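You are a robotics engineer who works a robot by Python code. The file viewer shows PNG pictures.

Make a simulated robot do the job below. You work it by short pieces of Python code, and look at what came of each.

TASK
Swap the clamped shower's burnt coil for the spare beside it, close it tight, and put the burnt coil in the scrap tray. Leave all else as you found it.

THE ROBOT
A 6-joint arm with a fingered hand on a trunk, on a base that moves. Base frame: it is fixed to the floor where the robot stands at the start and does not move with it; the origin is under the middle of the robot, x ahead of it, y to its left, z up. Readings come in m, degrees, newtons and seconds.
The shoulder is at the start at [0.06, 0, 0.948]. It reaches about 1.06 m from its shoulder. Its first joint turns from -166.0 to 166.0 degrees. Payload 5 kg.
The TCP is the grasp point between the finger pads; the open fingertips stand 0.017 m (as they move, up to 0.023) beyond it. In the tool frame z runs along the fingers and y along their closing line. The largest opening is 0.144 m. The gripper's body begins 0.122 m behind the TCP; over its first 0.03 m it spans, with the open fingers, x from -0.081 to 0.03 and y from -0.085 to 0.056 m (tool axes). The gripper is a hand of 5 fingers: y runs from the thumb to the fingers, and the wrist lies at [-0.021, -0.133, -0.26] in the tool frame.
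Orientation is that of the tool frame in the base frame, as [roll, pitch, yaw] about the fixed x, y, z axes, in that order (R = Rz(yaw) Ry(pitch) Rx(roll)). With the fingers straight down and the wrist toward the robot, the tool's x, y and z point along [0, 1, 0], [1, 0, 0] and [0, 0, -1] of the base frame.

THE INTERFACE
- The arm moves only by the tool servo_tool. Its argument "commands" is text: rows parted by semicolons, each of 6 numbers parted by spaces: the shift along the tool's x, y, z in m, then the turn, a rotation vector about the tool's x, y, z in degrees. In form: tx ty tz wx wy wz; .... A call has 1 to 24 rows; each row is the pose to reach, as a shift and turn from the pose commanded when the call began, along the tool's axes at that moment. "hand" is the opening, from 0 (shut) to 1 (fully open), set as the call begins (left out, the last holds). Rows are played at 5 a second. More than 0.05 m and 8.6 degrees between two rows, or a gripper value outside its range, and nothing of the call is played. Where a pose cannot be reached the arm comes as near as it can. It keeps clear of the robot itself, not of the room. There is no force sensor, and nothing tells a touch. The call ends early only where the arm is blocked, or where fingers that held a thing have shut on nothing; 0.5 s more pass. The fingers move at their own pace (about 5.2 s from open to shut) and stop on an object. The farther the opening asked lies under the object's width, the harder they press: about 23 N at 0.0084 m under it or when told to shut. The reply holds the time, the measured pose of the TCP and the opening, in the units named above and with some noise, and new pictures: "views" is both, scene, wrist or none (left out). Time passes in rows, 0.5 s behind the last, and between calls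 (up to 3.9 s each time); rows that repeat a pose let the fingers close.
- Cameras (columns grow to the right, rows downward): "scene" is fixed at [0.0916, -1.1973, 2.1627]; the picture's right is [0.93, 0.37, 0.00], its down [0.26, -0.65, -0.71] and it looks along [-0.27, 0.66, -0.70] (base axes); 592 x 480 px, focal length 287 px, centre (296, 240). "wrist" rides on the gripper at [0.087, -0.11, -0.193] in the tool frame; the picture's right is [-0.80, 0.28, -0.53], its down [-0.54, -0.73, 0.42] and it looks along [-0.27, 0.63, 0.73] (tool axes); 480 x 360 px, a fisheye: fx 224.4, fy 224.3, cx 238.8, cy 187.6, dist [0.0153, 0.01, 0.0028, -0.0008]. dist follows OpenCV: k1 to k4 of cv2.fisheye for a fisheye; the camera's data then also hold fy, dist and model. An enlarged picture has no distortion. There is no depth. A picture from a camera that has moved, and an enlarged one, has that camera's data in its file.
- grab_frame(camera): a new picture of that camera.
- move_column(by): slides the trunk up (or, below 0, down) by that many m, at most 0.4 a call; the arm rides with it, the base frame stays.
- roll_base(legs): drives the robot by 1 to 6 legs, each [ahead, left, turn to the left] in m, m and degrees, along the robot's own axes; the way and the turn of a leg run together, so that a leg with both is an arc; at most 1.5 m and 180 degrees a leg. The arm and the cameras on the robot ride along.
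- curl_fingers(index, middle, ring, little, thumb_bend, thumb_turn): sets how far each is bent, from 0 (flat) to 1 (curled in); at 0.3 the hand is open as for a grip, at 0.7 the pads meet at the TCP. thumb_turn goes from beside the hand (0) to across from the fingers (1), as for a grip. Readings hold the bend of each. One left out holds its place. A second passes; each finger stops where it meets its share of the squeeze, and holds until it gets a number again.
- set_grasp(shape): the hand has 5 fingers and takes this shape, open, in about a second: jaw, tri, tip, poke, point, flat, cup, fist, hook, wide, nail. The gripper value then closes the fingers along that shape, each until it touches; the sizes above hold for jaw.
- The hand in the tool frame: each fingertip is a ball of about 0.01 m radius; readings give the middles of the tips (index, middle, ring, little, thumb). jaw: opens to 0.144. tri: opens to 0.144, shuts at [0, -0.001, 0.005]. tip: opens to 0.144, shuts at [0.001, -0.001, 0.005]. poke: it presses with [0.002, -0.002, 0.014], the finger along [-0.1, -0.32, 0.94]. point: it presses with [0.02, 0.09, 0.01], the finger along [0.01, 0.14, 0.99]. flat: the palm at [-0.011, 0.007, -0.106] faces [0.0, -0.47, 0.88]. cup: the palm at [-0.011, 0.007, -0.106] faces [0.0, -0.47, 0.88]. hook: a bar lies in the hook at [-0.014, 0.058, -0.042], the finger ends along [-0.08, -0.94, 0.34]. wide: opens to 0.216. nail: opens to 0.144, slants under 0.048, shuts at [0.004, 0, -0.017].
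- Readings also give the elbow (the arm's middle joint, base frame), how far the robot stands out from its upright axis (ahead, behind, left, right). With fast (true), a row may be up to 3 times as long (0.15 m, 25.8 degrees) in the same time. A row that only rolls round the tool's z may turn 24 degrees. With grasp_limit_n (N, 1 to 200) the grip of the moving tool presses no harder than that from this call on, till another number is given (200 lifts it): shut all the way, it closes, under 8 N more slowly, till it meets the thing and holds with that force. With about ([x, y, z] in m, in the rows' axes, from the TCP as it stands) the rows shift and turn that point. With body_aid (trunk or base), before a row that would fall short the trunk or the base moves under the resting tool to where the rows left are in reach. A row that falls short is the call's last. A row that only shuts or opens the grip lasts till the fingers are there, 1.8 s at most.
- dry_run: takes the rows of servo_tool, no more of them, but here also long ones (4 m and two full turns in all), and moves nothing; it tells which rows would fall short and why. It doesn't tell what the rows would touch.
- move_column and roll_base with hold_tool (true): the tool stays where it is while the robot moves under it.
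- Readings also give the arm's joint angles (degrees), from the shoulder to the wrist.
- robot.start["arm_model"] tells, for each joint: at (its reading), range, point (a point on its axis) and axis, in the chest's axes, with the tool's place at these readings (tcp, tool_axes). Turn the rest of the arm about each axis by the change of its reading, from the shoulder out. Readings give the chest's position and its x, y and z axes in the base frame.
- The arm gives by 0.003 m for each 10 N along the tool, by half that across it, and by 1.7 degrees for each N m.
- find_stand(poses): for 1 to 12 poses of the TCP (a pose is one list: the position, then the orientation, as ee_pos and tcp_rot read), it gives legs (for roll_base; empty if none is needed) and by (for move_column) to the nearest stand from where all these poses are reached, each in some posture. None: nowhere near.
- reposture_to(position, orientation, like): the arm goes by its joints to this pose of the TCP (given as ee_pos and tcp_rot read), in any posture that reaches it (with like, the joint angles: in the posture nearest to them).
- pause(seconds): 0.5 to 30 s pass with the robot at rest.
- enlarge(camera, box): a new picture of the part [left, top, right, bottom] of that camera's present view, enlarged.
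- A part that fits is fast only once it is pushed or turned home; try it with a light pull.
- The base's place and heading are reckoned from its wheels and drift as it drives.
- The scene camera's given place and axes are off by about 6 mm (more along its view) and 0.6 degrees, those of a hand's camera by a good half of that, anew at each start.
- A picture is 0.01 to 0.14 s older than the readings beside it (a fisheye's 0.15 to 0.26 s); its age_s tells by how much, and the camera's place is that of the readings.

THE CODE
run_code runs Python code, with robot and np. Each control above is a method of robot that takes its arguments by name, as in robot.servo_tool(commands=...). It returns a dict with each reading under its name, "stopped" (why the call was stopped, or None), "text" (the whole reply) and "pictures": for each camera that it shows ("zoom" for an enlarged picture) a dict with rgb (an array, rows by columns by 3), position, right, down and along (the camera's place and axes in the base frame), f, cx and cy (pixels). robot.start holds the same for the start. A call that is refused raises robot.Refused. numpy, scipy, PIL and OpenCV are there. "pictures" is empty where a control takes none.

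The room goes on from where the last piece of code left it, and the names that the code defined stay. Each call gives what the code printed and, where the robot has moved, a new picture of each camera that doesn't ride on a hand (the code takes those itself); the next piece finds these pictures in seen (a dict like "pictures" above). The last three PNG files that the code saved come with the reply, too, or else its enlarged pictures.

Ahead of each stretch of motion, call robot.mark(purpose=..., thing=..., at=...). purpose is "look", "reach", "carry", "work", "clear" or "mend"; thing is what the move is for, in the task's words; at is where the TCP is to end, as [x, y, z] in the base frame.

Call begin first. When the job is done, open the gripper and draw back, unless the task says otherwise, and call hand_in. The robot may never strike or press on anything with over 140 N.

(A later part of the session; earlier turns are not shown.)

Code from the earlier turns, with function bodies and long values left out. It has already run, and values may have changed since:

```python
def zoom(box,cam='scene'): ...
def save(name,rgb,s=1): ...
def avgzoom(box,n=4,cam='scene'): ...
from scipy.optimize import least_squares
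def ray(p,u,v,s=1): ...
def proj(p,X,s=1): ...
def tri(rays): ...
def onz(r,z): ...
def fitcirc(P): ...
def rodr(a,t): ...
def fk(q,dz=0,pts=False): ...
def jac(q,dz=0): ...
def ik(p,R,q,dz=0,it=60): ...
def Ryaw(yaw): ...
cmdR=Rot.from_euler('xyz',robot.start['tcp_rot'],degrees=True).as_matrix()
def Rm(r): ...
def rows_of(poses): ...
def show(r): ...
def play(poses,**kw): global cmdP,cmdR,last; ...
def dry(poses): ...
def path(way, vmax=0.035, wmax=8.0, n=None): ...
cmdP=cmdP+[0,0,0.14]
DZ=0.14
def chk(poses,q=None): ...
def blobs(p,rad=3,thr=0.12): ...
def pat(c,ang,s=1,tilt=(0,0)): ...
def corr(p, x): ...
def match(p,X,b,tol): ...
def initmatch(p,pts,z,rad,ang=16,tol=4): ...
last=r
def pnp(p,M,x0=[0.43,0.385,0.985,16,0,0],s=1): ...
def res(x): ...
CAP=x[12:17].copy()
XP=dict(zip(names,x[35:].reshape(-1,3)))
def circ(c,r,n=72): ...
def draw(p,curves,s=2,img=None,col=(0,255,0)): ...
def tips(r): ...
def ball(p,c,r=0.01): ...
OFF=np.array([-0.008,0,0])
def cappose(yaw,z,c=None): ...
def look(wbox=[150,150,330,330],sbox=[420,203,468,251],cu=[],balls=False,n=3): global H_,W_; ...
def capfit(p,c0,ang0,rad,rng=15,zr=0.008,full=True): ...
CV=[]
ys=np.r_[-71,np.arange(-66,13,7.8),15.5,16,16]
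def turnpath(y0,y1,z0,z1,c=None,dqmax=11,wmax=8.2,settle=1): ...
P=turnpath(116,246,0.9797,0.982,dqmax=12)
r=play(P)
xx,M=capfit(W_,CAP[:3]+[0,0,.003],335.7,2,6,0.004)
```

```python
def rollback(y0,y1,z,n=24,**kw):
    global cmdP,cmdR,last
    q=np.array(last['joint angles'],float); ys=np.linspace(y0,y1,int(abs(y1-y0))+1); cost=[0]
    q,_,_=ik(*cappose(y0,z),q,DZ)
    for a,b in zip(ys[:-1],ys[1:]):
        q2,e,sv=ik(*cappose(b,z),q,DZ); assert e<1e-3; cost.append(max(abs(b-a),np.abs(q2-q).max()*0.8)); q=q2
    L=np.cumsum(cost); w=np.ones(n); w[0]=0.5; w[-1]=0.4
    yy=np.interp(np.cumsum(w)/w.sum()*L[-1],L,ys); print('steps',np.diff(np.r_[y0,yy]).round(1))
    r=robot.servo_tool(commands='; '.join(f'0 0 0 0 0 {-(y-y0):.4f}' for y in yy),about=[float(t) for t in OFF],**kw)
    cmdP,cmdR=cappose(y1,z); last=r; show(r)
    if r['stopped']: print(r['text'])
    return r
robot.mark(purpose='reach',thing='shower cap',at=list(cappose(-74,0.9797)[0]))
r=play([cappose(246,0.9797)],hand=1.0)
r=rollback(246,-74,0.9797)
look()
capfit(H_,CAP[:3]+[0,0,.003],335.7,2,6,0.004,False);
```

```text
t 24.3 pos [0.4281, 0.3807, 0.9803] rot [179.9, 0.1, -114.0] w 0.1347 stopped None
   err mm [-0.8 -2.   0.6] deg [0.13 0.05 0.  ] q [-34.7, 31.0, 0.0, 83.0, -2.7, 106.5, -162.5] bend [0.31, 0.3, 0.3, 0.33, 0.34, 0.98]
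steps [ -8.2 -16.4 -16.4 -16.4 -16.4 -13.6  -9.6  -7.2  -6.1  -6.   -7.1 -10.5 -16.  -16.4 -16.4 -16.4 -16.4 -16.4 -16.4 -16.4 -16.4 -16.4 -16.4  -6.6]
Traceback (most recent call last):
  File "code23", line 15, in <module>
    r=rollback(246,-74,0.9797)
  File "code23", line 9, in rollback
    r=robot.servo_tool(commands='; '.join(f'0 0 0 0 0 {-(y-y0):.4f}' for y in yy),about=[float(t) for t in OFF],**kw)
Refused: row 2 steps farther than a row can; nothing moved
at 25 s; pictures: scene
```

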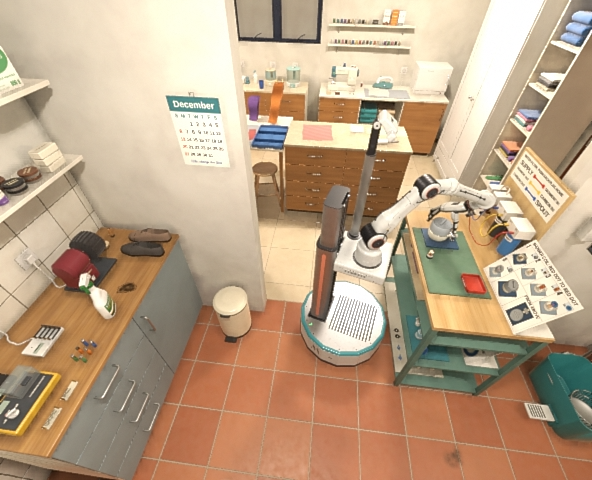

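```python
P=turnpath(246,112,0.9797,0.9797,dqmax=14,wmax=8.5,settle=0); chk(P); r=play(P)
P=turnpath(112,-74,0.9797,0.9797,dqmax=14,wmax=8.5,settle=0); chk(P); r=play(P)
r=play([cappose(-74,0.9797)],hand=0.65); print(r['fingertips'])
look()
xx,M=capfit(W_,CAP[:3]+[0,0,.003],335.7,2,6,0.004); CV.append((W_,M,dict(last)))
capfit(H_,CAP[:3]+[0,0,.003],335.7,2,6,0.004,False);
```

```text
n 21 err 0.0 minsv 0.042 maxdq 13.4 q [-52.   3.   0. 122. -48.  33.  53.]
t 31.9 pos [0.4293, 0.3977, 0.979] rot [180.0, -0.3, 112.1] w 0.1347 stopped None
   err mm [ 0.1  0.3 -0.7] deg [0.28 0.11 0.1 ] q [-52.0, 1.9, 0.0, 122.5, -47.5, 32.3, 52.4] bend [0.31, 0.3, 0.3, 0.33, 0.34, 0.97]
n 23 err 0.0 minsv 0.054 maxdq 9.2 q [-41.  41.   0.  67. -34. 134. 155.]
t 37.5 pos [0.4357, 0.3812, 0.9805] rot [179.7, 0.2, -73.7] w 0.1347 stopped None
   err mm [ 1.3 -1.1  0.8] deg [0.11 0.34 0.3 ] q [-41.2, 40.6, 0.0, 67.5, -34.1, 134.2, 154.9] bend [0.31, 0.3, 0.3, 0.32, 0.34, 0.97]
t 38.8 pos [0.4365, 0.3818, 0.9804] rot [179.6, 0.0, -74.0] w 0.1128 stopped None
   err mm [ 2.1 -0.5  0.7] deg [-0.11  0.38  0.  ] q [-41.2, 40.8, 0.0, 67.1, -34.3, 134.5, 154.8] bend [0.38, 0.37, 0.41, 0.41, 0.4, 0.99]
[[0.0091, 0.0676, 0.006], [-0.0163, 0.0707, 0.006], [-0.0388, 0.063, 0.0], [-0.0616, 0.0656, -0.0188], [-0.0004, -0.0664, 0.004]]
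capfit [  0.4322   0.3896   0.9896 336.482    0.0788  -0.059 ] n 47 rms 0.19
capfit [  0.4322   0.9901 336.2751] n 65 rms 0.11
at 39 s; pictures: scene, w.png, h.png
```

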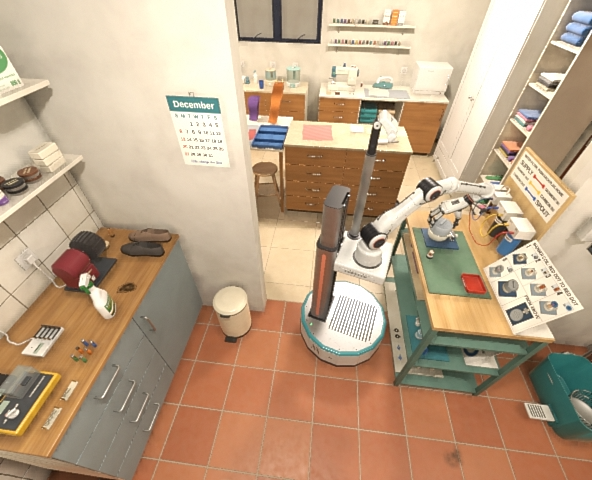

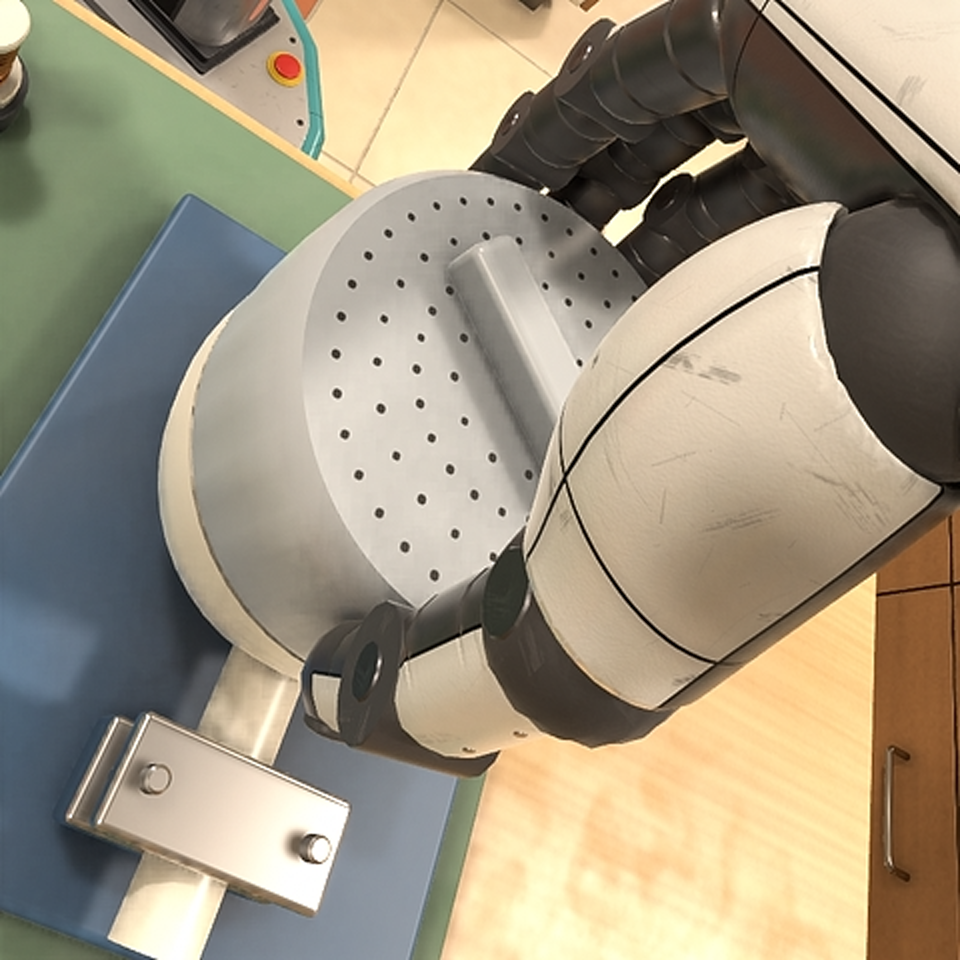

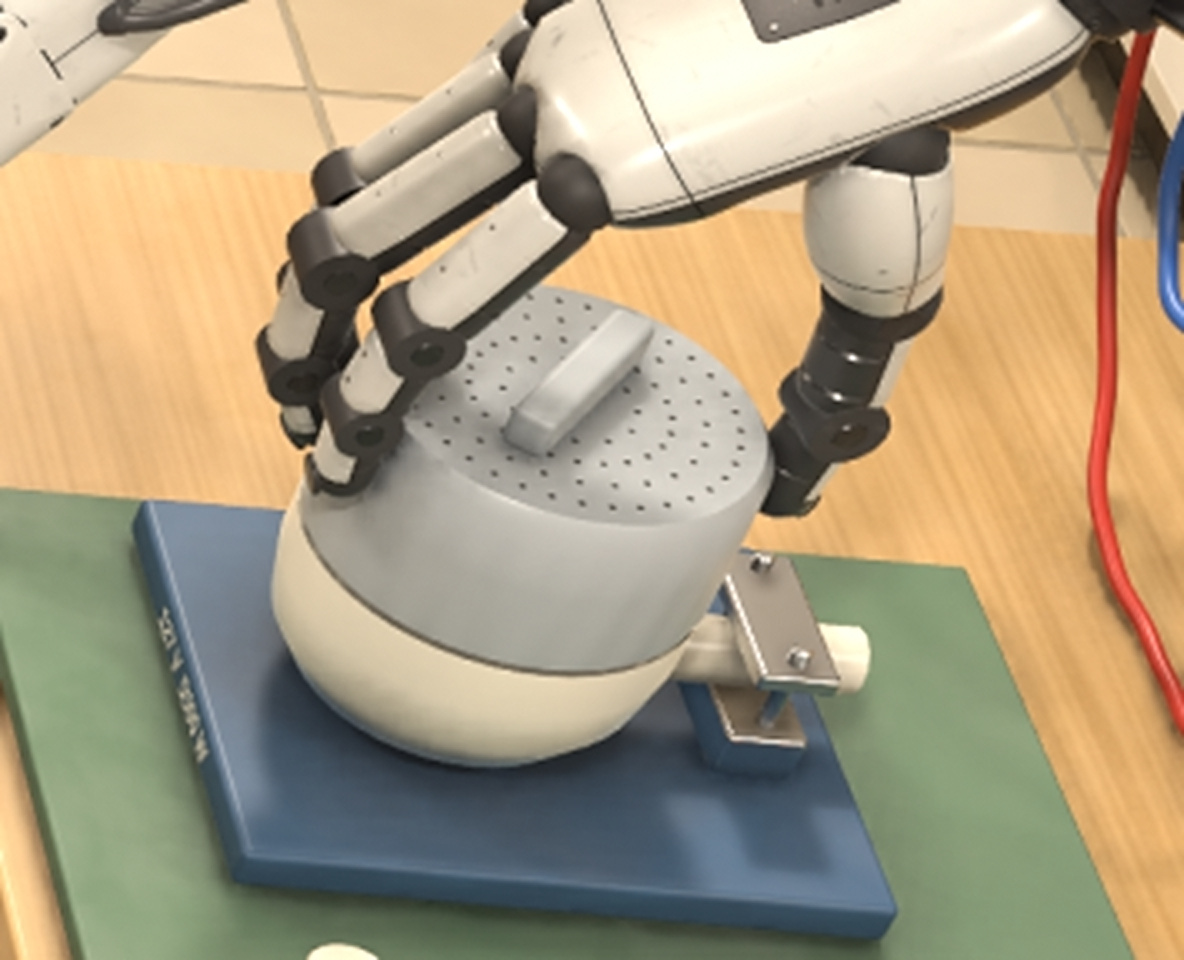

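```python
robot.mark(purpose='work',thing='shower cap',at=list(cappose(76,0.9837)[0]))
P=turnpath(-74,76,0.9807,0.9837); chk(P)
r=play(P); print(r['fingertips'])
look()
print('expected on thread',0.9874+470/360*0.003)
xx,M=capfit(W_,CAP[:3]+[0,0,.005],126,2,6,0.004); CV.append((W_,M,dict(last)))
capfit(H_,CAP[:3]+[0,0,.005],126,2,6,0.004,False);
```

```text
n 21 err 0.0 minsv 0.054 maxdq 8.6 q [-60.  11.   0. 111. -62.  65.  81.]
t 43.2 pos [0.4318, 0.3986, 0.9804] rot [179.8, 0.0, 75.9] w 0.1118 stopped None
   err mm [-2.3  0.8 -3.3] deg [-0.05 -0.19 -0.1 ] q [-59.9, 10.7, 0.0, 111.6, -62.5, 65.1, 81.9] bend [0.38, 0.37, 0.41, 0.41, 0.41, 0.99]
[[0.0091, 0.0676, 0.006], [-0.0148, 0.0687, 0.0062], [-0.0395, 0.0633, -0.0007], [-0.0616, 0.0656, -0.0188], [-0.0004, -0.0664, 0.004]]
expected on thread 0.9913166666666667
capfit [  0.4322   0.3884   0.9929 126.6204   0.1067   0.0193] n 54 rms 0.14
capfit [  0.4322   0.9913 126.2172] n 65 rms 0.15
at 43 s; pictures: scene, w.png, h.png
```

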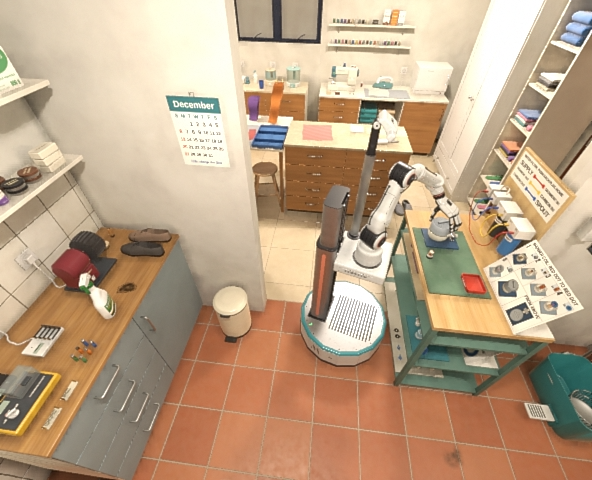

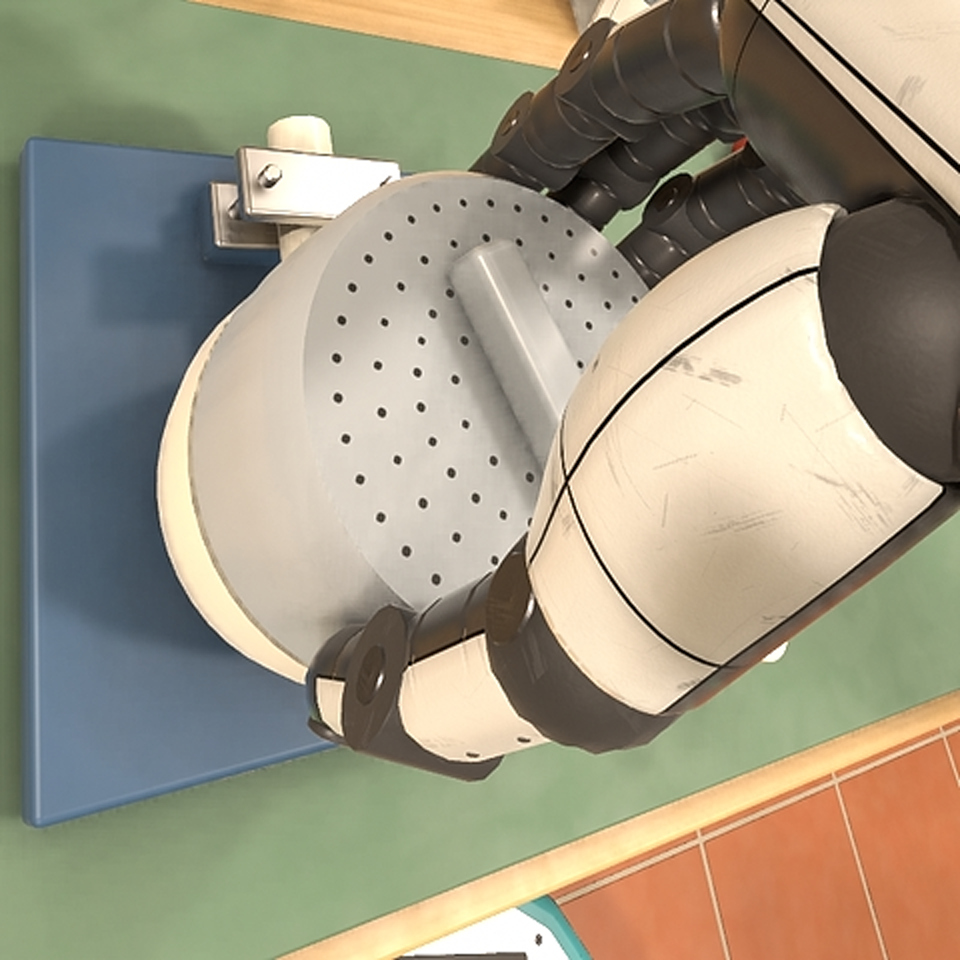

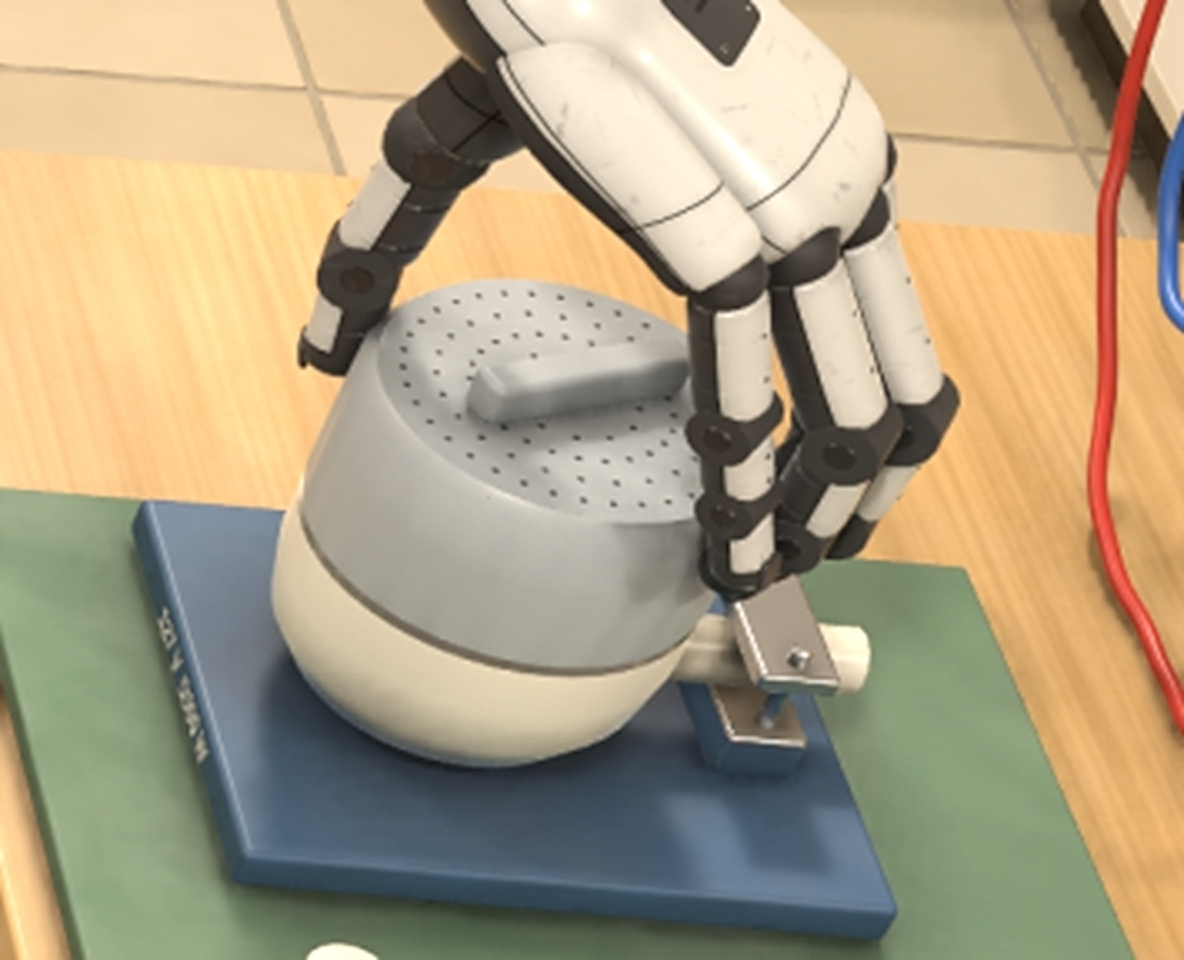

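```python
robot.mark(purpose='work',thing='shower cap',at=list(cappose(166,0.9843)[0]))
P=turnpath(76,166,0.9837,0.9843,dqmax=12); chk(P)
r=play(P); print(r['fingertips'])
look()
print('expected on thread',0.9874+560/360*0.003)
xx,M=capfit(W_,CAP[:3]+[0,0,.006],216,2,6,0.004); CV.append((W_,M,dict(last)))
capfit(H_,CAP[:3]+[0,0,.006],216,2,6,0.004,False);
```

```text
n 18 err 0.0 minsv 0.043 maxdq 11.7 q [-36.   6.   0. 118.  33.  40. -82.]
t 47.1 pos [0.4242, 0.3897, 0.9829] rot [179.7, -0.2, 165.8] w 0.1115 stopped None
   err mm [-0.2 -2.3 -1.4] deg [ 0.34  0.12 -0.2 ] q [-35.8, 5.0, 0.0, 118.7, 33.7, 39.8, -82.4] bend [0.38, 0.37, 0.41, 0.41, 0.41, 0.99]
[[0.0091, 0.0676, 0.006], [-0.0156, 0.0706, 0.0065], [-0.0395, 0.0633, -0.0007], [-0.0616, 0.0656, -0.0188], [-0.0004, -0.0664, 0.004]]
expected on thread 0.9920666666666668
capfit [  0.4344   0.3896   0.9916 216.1623   0.0627   0.0445] n 52 rms 0.16
capfit [  0.4322   0.9921 216.0476] n 55 rms 0.29
at 47 s; pictures: scene, w.png, h.png
```

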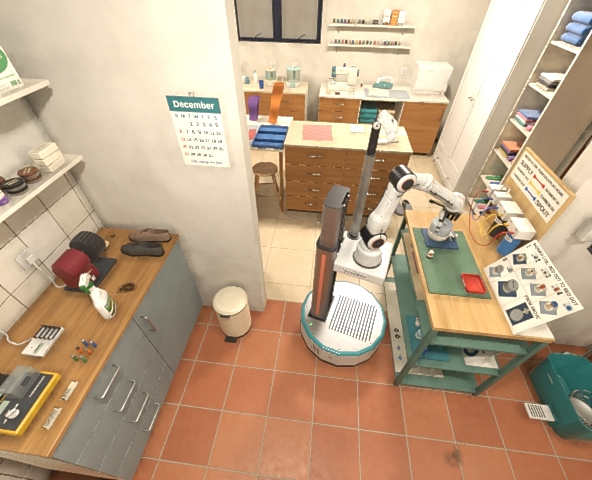

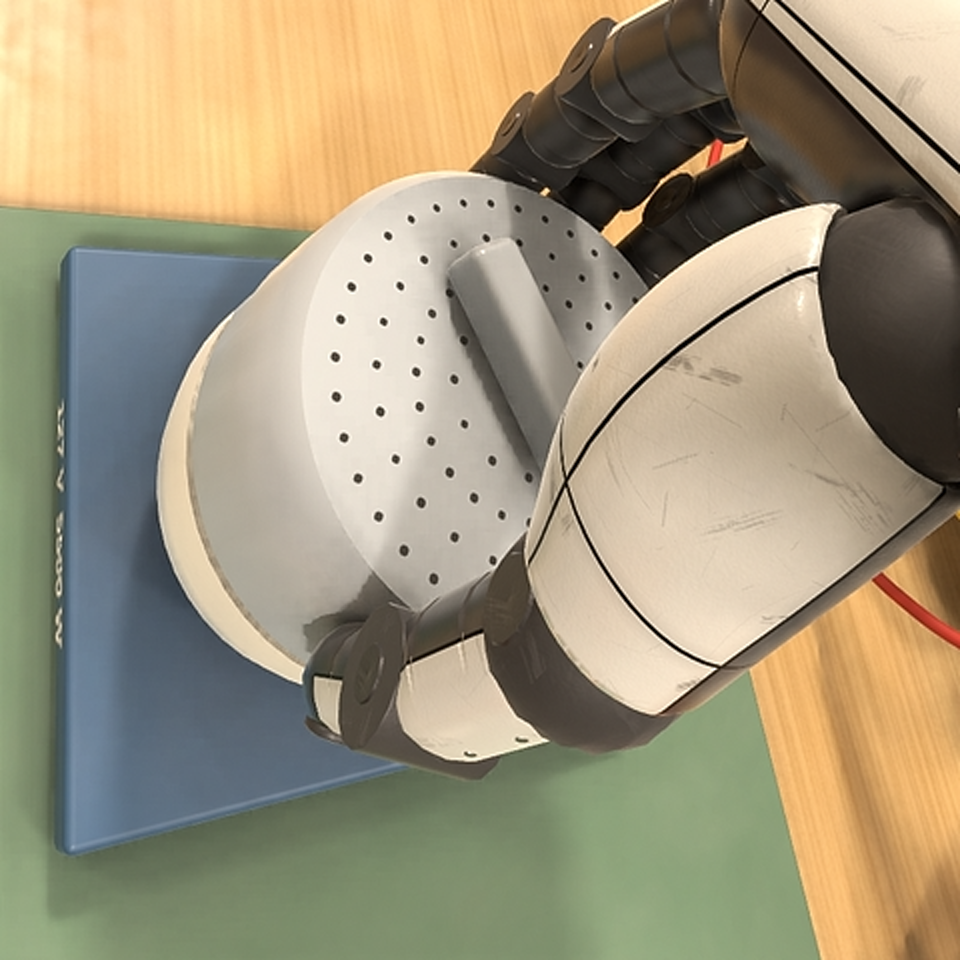

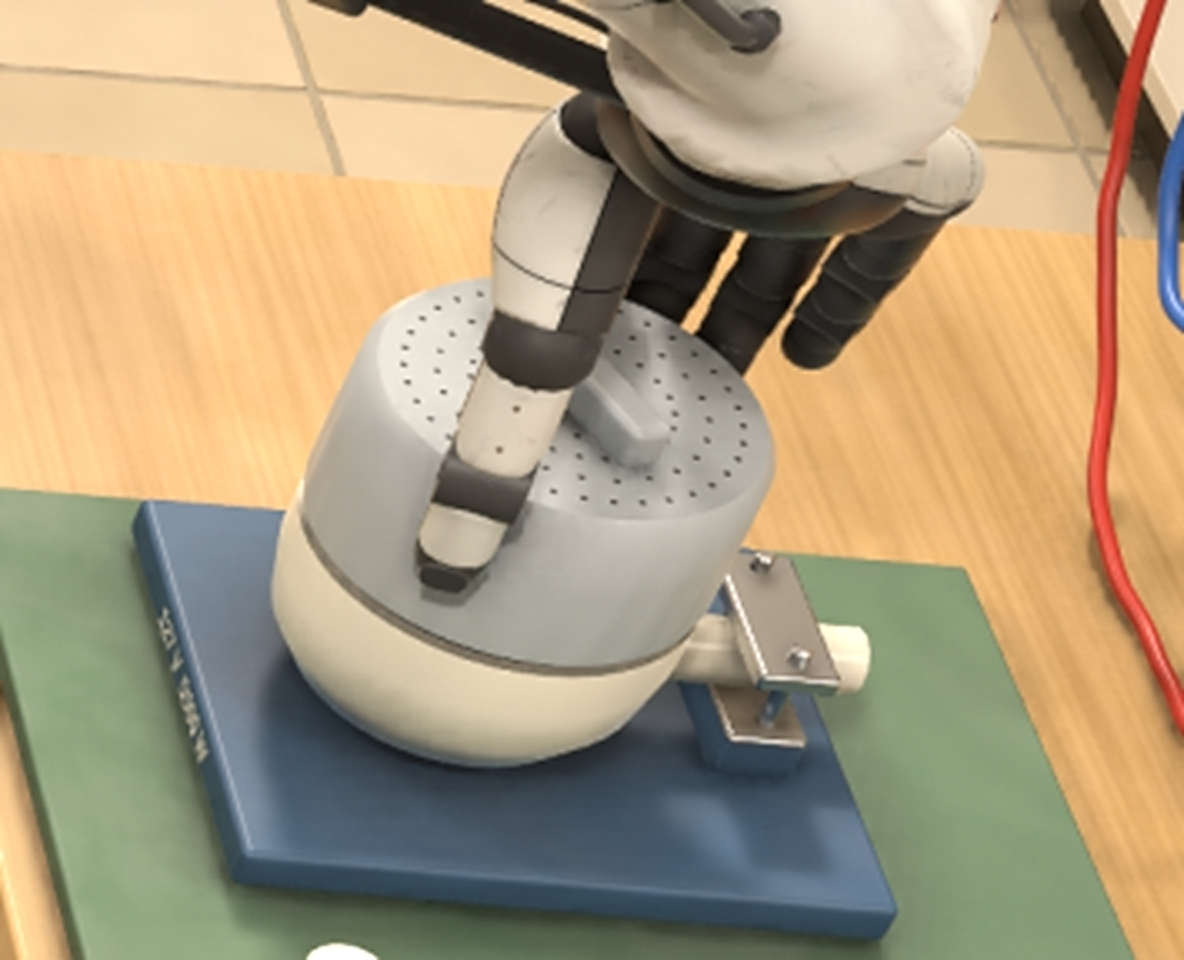

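```python
robot.mark(purpose='work',thing='shower cap',at=list(cappose(246,0.9858)[0]))
P=turnpath(166,246,0.9843,0.9858,dqmax=12); chk(P)
r=play(P); print(r['fingertips'])
look()
print('expected on thread',0.9874+640/360*0.003)
xx,M=capfit(W_,CAP[:3]+[0,0,.007],296,2,6,0.004); CV.append((W_,M,dict(last)))
capfit(H_,CAP[:3]+[0,0,.007],296,2,6,0.004,False);
import os; os.remove('w.png')
```

```text
n 12 err 0.0 minsv 0.086 maxdq 9.9 q [ -35.   31.    0.   82.   -3.  107. -162.]
t 49.7 pos [0.4298, 0.3817, 0.9825] rot [179.8, 0.3, -114.0] w 0.1108 stopped None
   err mm [ 0.9 -1.  -3.3] deg [0.36 0.06 0.  ] q [-34.5, 30.8, 0.0, 82.8, -2.8, 107.0, -162.8] bend [0.38, 0.37, 0.41, 0.41, 0.41, 0.99]
[[0.0089, 0.0668, 0.0059], [-0.015, 0.0688, 0.0061], [-0.0395, 0.0638, -0.0008], [-0.0616, 0.0656, -0.0188], [0.0008, -0.0659, 0.0035]]
expected on thread 0.9927333333333334
capfit [  0.4316   0.3909   0.9927 295.9356   0.0117  -0.1877] n 48 rms 0.11
capfit [  0.4322   0.9928 295.7756] n 72 rms 0.14
at 50 s; pictures: scene, h.png
```

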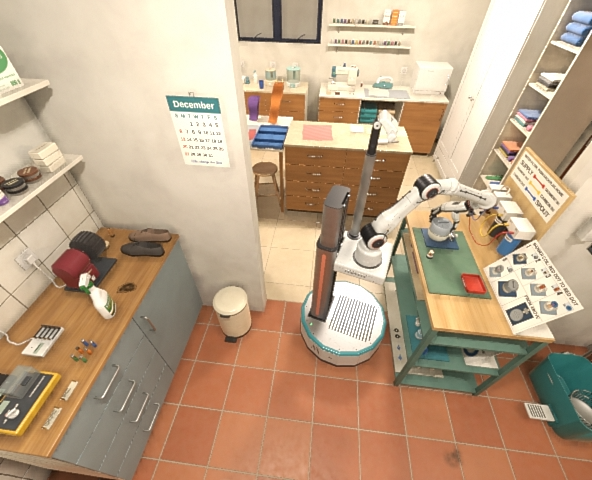

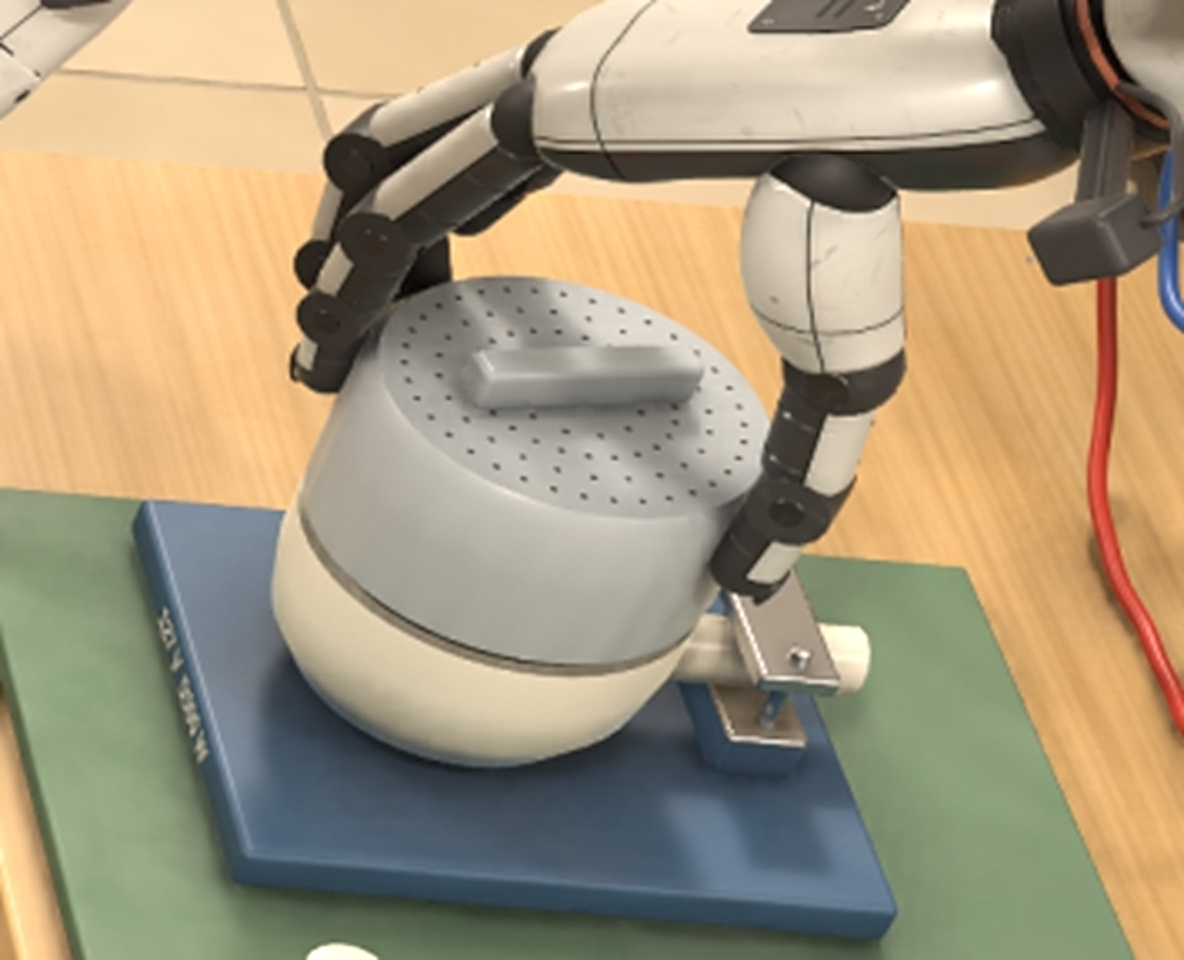

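```python
z=0.9824
robot.mark(purpose='reach',thing='shower cap',at=list(cappose(-74,z)[0]))
r=play([cappose(246,z)],hand=1.0)
P=turnpath(246,112,z,z,dqmax=14,wmax=8.5,settle=0); chk(P); r=play(P)
P=turnpath(112,-74,z,z,dqmax=14,wmax=8.5,settle=0); chk(P); r=play(P)
r=play([cappose(-74,z)],hand=0.65); print(r['fingertips'])
assert 0.105<r['gripper_width']<0.122
robot.mark(purpose='work',thing='shower cap',at=list(cappose(46,z+0.004)[0]))
P=turnpath(-74,46,z+0.001,z+0.004); chk(P)
r=play(P); print(r['fingertips'])
look()
print('expected on thread',0.9874+760/360*0.003)
xx,M=capfit(W_,CAP[:3]+[0,0,.008],56,2,6,0.004); CV.append((W_,M,dict(last)))
capfit(H_,CAP[:3]+[0,0,.008],56,2,3,0.004,False);
os.remove('w.png')
```

```text
t 50.3 pos [0.4282, 0.3813, 0.9829] rot [179.5, 0.1, -114.0] w 0.115 stopped None
   err mm [-0.7 -1.4  0.5] deg [0.29 0.42 0.  ] q [-34.5, 30.9, 0.0, 82.7, -2.8, 107.1, -162.8] bend [0.38, 0.36, 0.4, 0.42, 0.39, 0.98]
n 21 err 0.0 minsv 0.043 maxdq 13.3 q [-52.   2.   0. 122. -48.  33.  52.]
t 55.1 pos [0.4306, 0.3978, 0.9828] rot [-179.8, -0.2, 111.9] w 0.1403 stopped None
   err mm [1.4 0.4 0.4] deg [ 0.11  0.26 -0.1 ] q [-52.0, 1.9, 0.0, 122.0, -47.2, 33.2, 51.7] bend [0.3, 0.3, 0.3, 0.31, 0.18, 0.98]
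n 23 err 0.0 minsv 0.054 maxdq 9.2 q [-41.  41.   0.  67. -34. 135. 155.]
t 60.1 pos [0.4337, 0.3814, 0.9826] rot [179.8, -0.1, -74.2] w 0.1403 stopped None
   err mm [-0.7 -0.9  0.2] deg [-0.15  0.16 -0.2 ] q [-41.3, 40.3, 0.0, 67.6, -33.9, 134.1, 155.5] bend [0.3, 0.3, 0.3, 0.31, 0.18, 0.98]
t 61.2 pos [0.4338, 0.3815, 0.9825] rot [179.8, 0.2, -74.0] w 0.1249 stopped None
   err mm [-0.6 -0.8  0.1] deg [0.14 0.25 0.  ] q [-41.3, 40.4, 0.0, 67.6, -34.1, 134.3, 155.0] bend [0.38, 0.37, 0.4, 0.4, 0.33, 0.98]
[[0.0092, 0.067, 0.0067], [-0.0164, 0.0682, 0.0066], [-0.0386, 0.0638, 0.0008], [-0.061, 0.0672, -0.0204], [0.0003, -0.0721, 0.006]]
Traceback (most recent call last):
  File "code28", line 7, in <module>
    assert 0.105<r['gripper_width']<0.122
           ^^^^^^^^^^^^^^^^^^^^^^^^^^^^^^
AssertionError
at 61 s; pictures: scene
```

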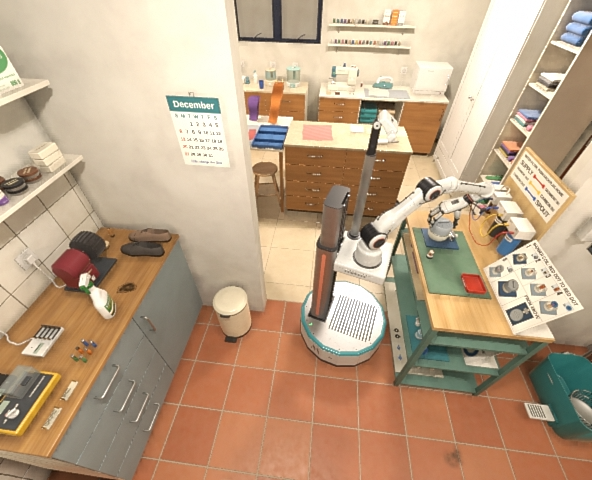

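```python
look()
xx,M=capfit(W_,CAP[:3]+[0,0,.005],286,2,15,0.002)
capfit(H_,CAP[:3]+[0,0,.005],286,2,15,0.002,False);
```

```text
capfit [  0.433    0.3902   0.9938 295.8793   0.1674  -0.1151] n 43 rms 0.21
capfit [  0.4322   0.9928 295.8499] n 59 rms 0.12
at 61 s; pictures: w.png, h.png
```

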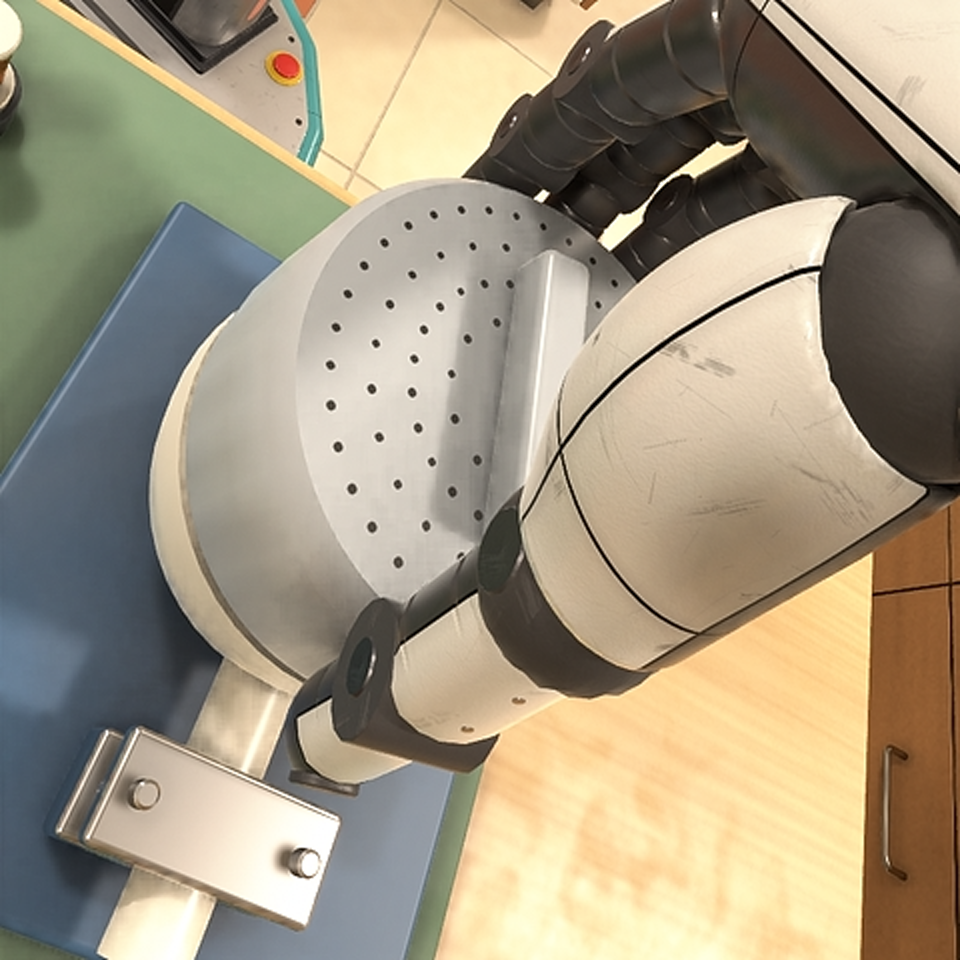

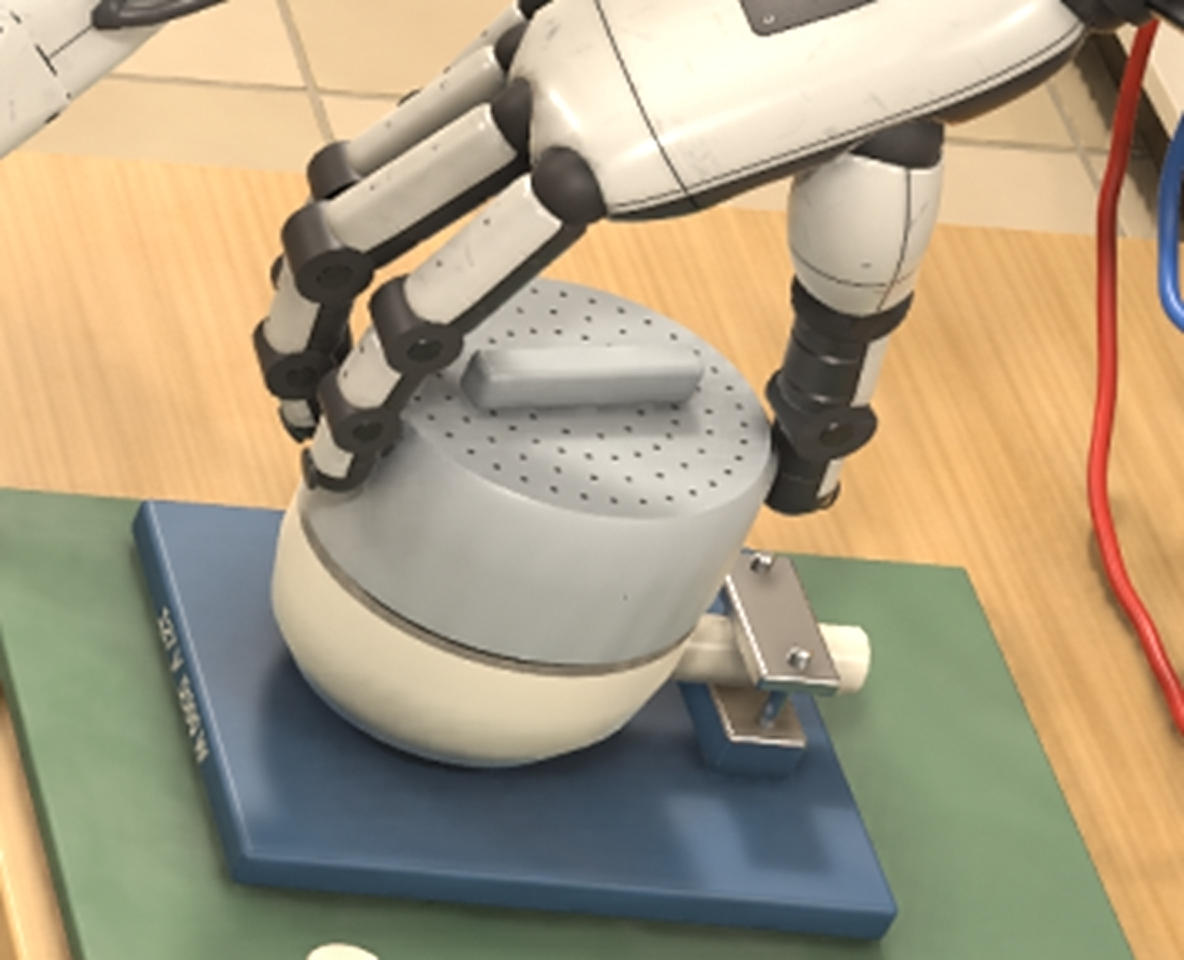

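```python
robot.mark(purpose='work',thing='shower cap',at=list(cappose(46,z+0.004)[0]))
P=[cappose(-74,z)]*2+turnpath(-74,46,z+0.0005,z+0.004); chk(P)
r=play(P); print(r['fingertips'])
look()
print('expected on thread',0.9874+760/360*0.003)
xx,M=capfit(W_,CAP[:3]+[0,0,.008],56,2,6,0.004); CV.append((W_,M,dict(last)))
capfit(H_,CAP[:3]+[0,0,.008],56,2,3,0.004,False);
```

```text
n 19 err 0.0 minsv 0.053 maxdq 8.8 q [-60.  21.   0.  97. -64.  91.  91.]
t 65.5 pos [0.4372, 0.3955, 0.9844] rot [-179.9, 0.3, 46.0] w 0.1214 stopped None
   err mm [-0.5 -0.3 -2. ] deg [-0.15  0.28 -0.  ] q [-60.4, 20.5, 0.0, 97.6, -63.6, 90.5, 91.3] bend [0.39, 0.38, 0.42, 0.42, 0.35, 0.98]
[[0.0088, 0.065, 0.0056], [-0.0158, 0.0673, 0.0057], [-0.0395, 0.0617, 0.0014], [-0.0606, 0.0642, -0.0195], [0.0, -0.0689, 0.0062]]
expected on thread 0.9937333333333334
capfit [ 0.4312  0.388   0.996  55.6279  0.9228  0.0496] n 42 rms 0.42
capfit [ 0.4315  0.996  55.2191] n 43 rms 0.54
at 66 s; pictures: scene, w.png, h.png
```

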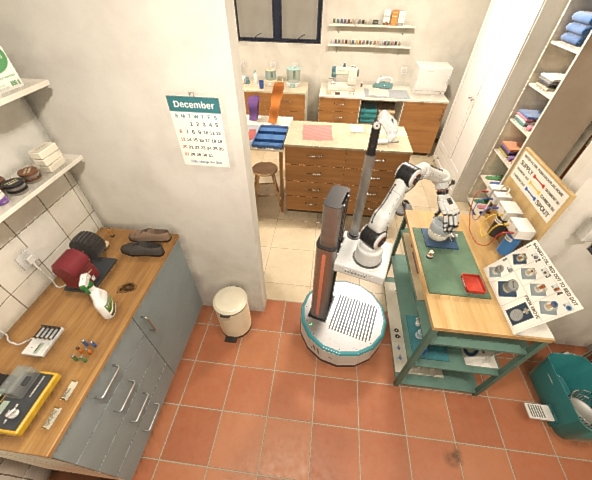

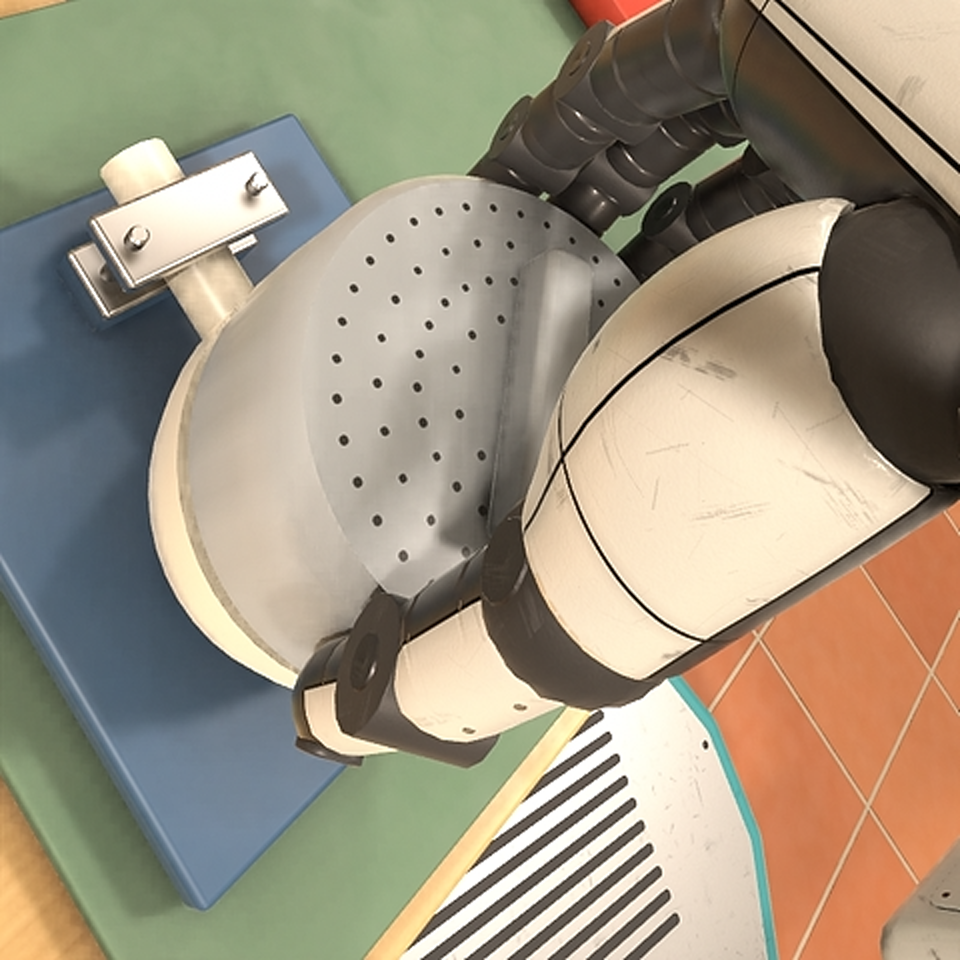

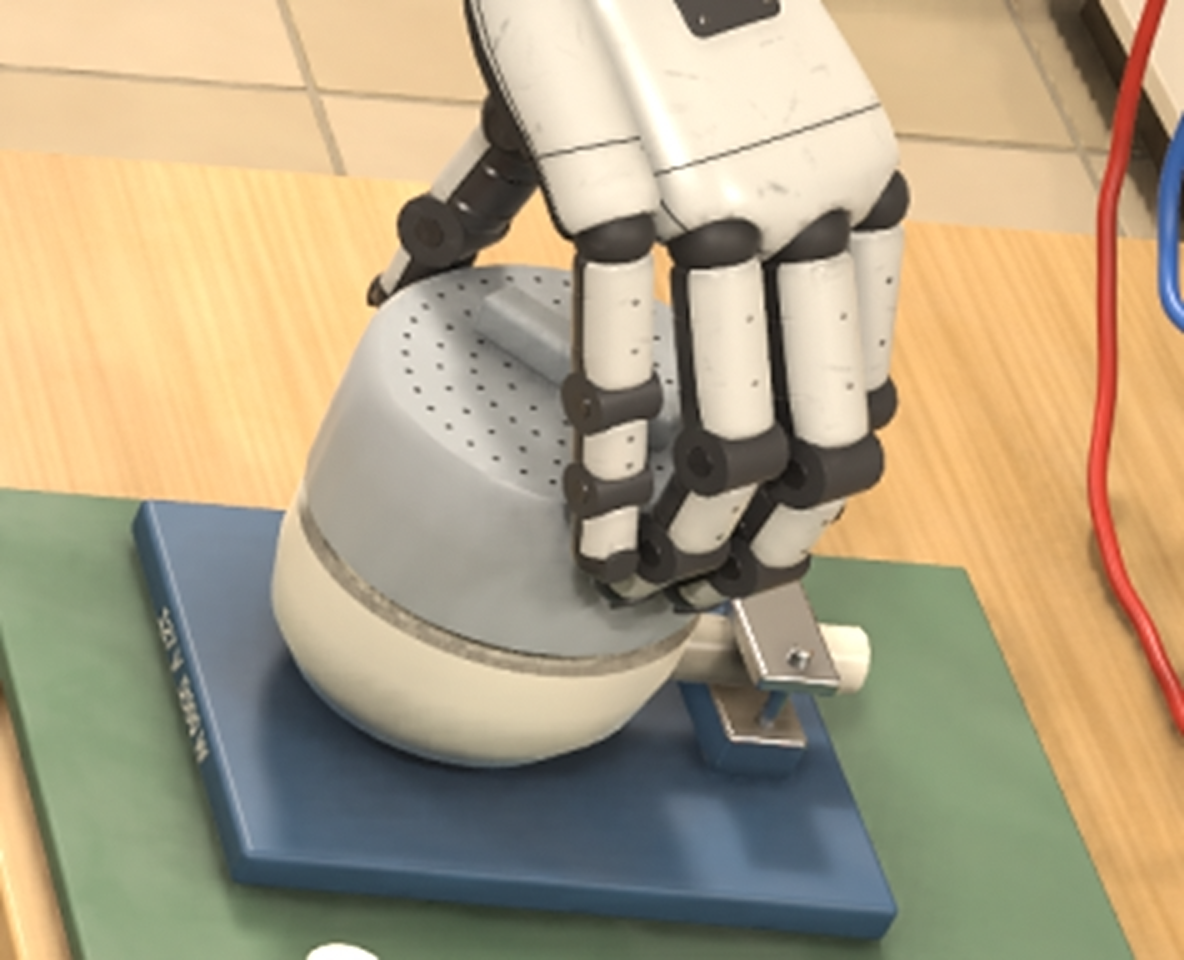

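```python
TA=np.radians(15.7); eu=np.array([np.cos(TA),np.sin(TA)]); ev=np.array([-np.sin(TA),np.cos(TA)]); ZM=0.8463
def mat(u,v): return XP['matNL'][:2]+u*eu+v*ev
CD=mat(0.235,-0.28); print(CD)
robot.mark(purpose='carry',thing='shower cap',at=list(cappose(46,ZM+0.046,CD)[0]))
P=[cappose(46,z+0.004+d) for d in (0.002,0.006,0.012,0.02,0.03,0.042,0.054,0.064,0.068)]; chk(P)
r=play(P); print(r['fingertips'])
look()
xx,M=capfit(W_,CAP[:3]+[0,0,.077],56,2,3,0.004)
```

```text
[0.5871 0.2516]
n 9 err 0.0 minsv 0.104 maxdq 1.6 q [-60.  18.   0.  92. -67. 100.  82.]
t 67.8 pos [0.4377, 0.3958, 1.0562] rot [-179.9, 0.3, 46.0] w 0.1214 stopped None
   err mm [-0.   0.   1.8] deg [-0.15  0.28 -0.  ] q [-60.4, 17.1, 0.0, 92.1, -66.5, 99.9, 82.1] bend [0.4, 0.38, 0.42, 0.42, 0.35, 0.98]
[[0.0094, 0.0638, 0.006], [-0.0158, 0.0673, 0.0057], [-0.0391, 0.0618, 0.0009], [-0.0606, 0.0642, -0.0195], [0.0, -0.0689, 0.0062]]
capfit [ 0.431   0.3873  1.0659 53.406   1.9144  1.6826] n 42 rms 0.23
at 68 s; pictures: scene, w.png, h.png
```

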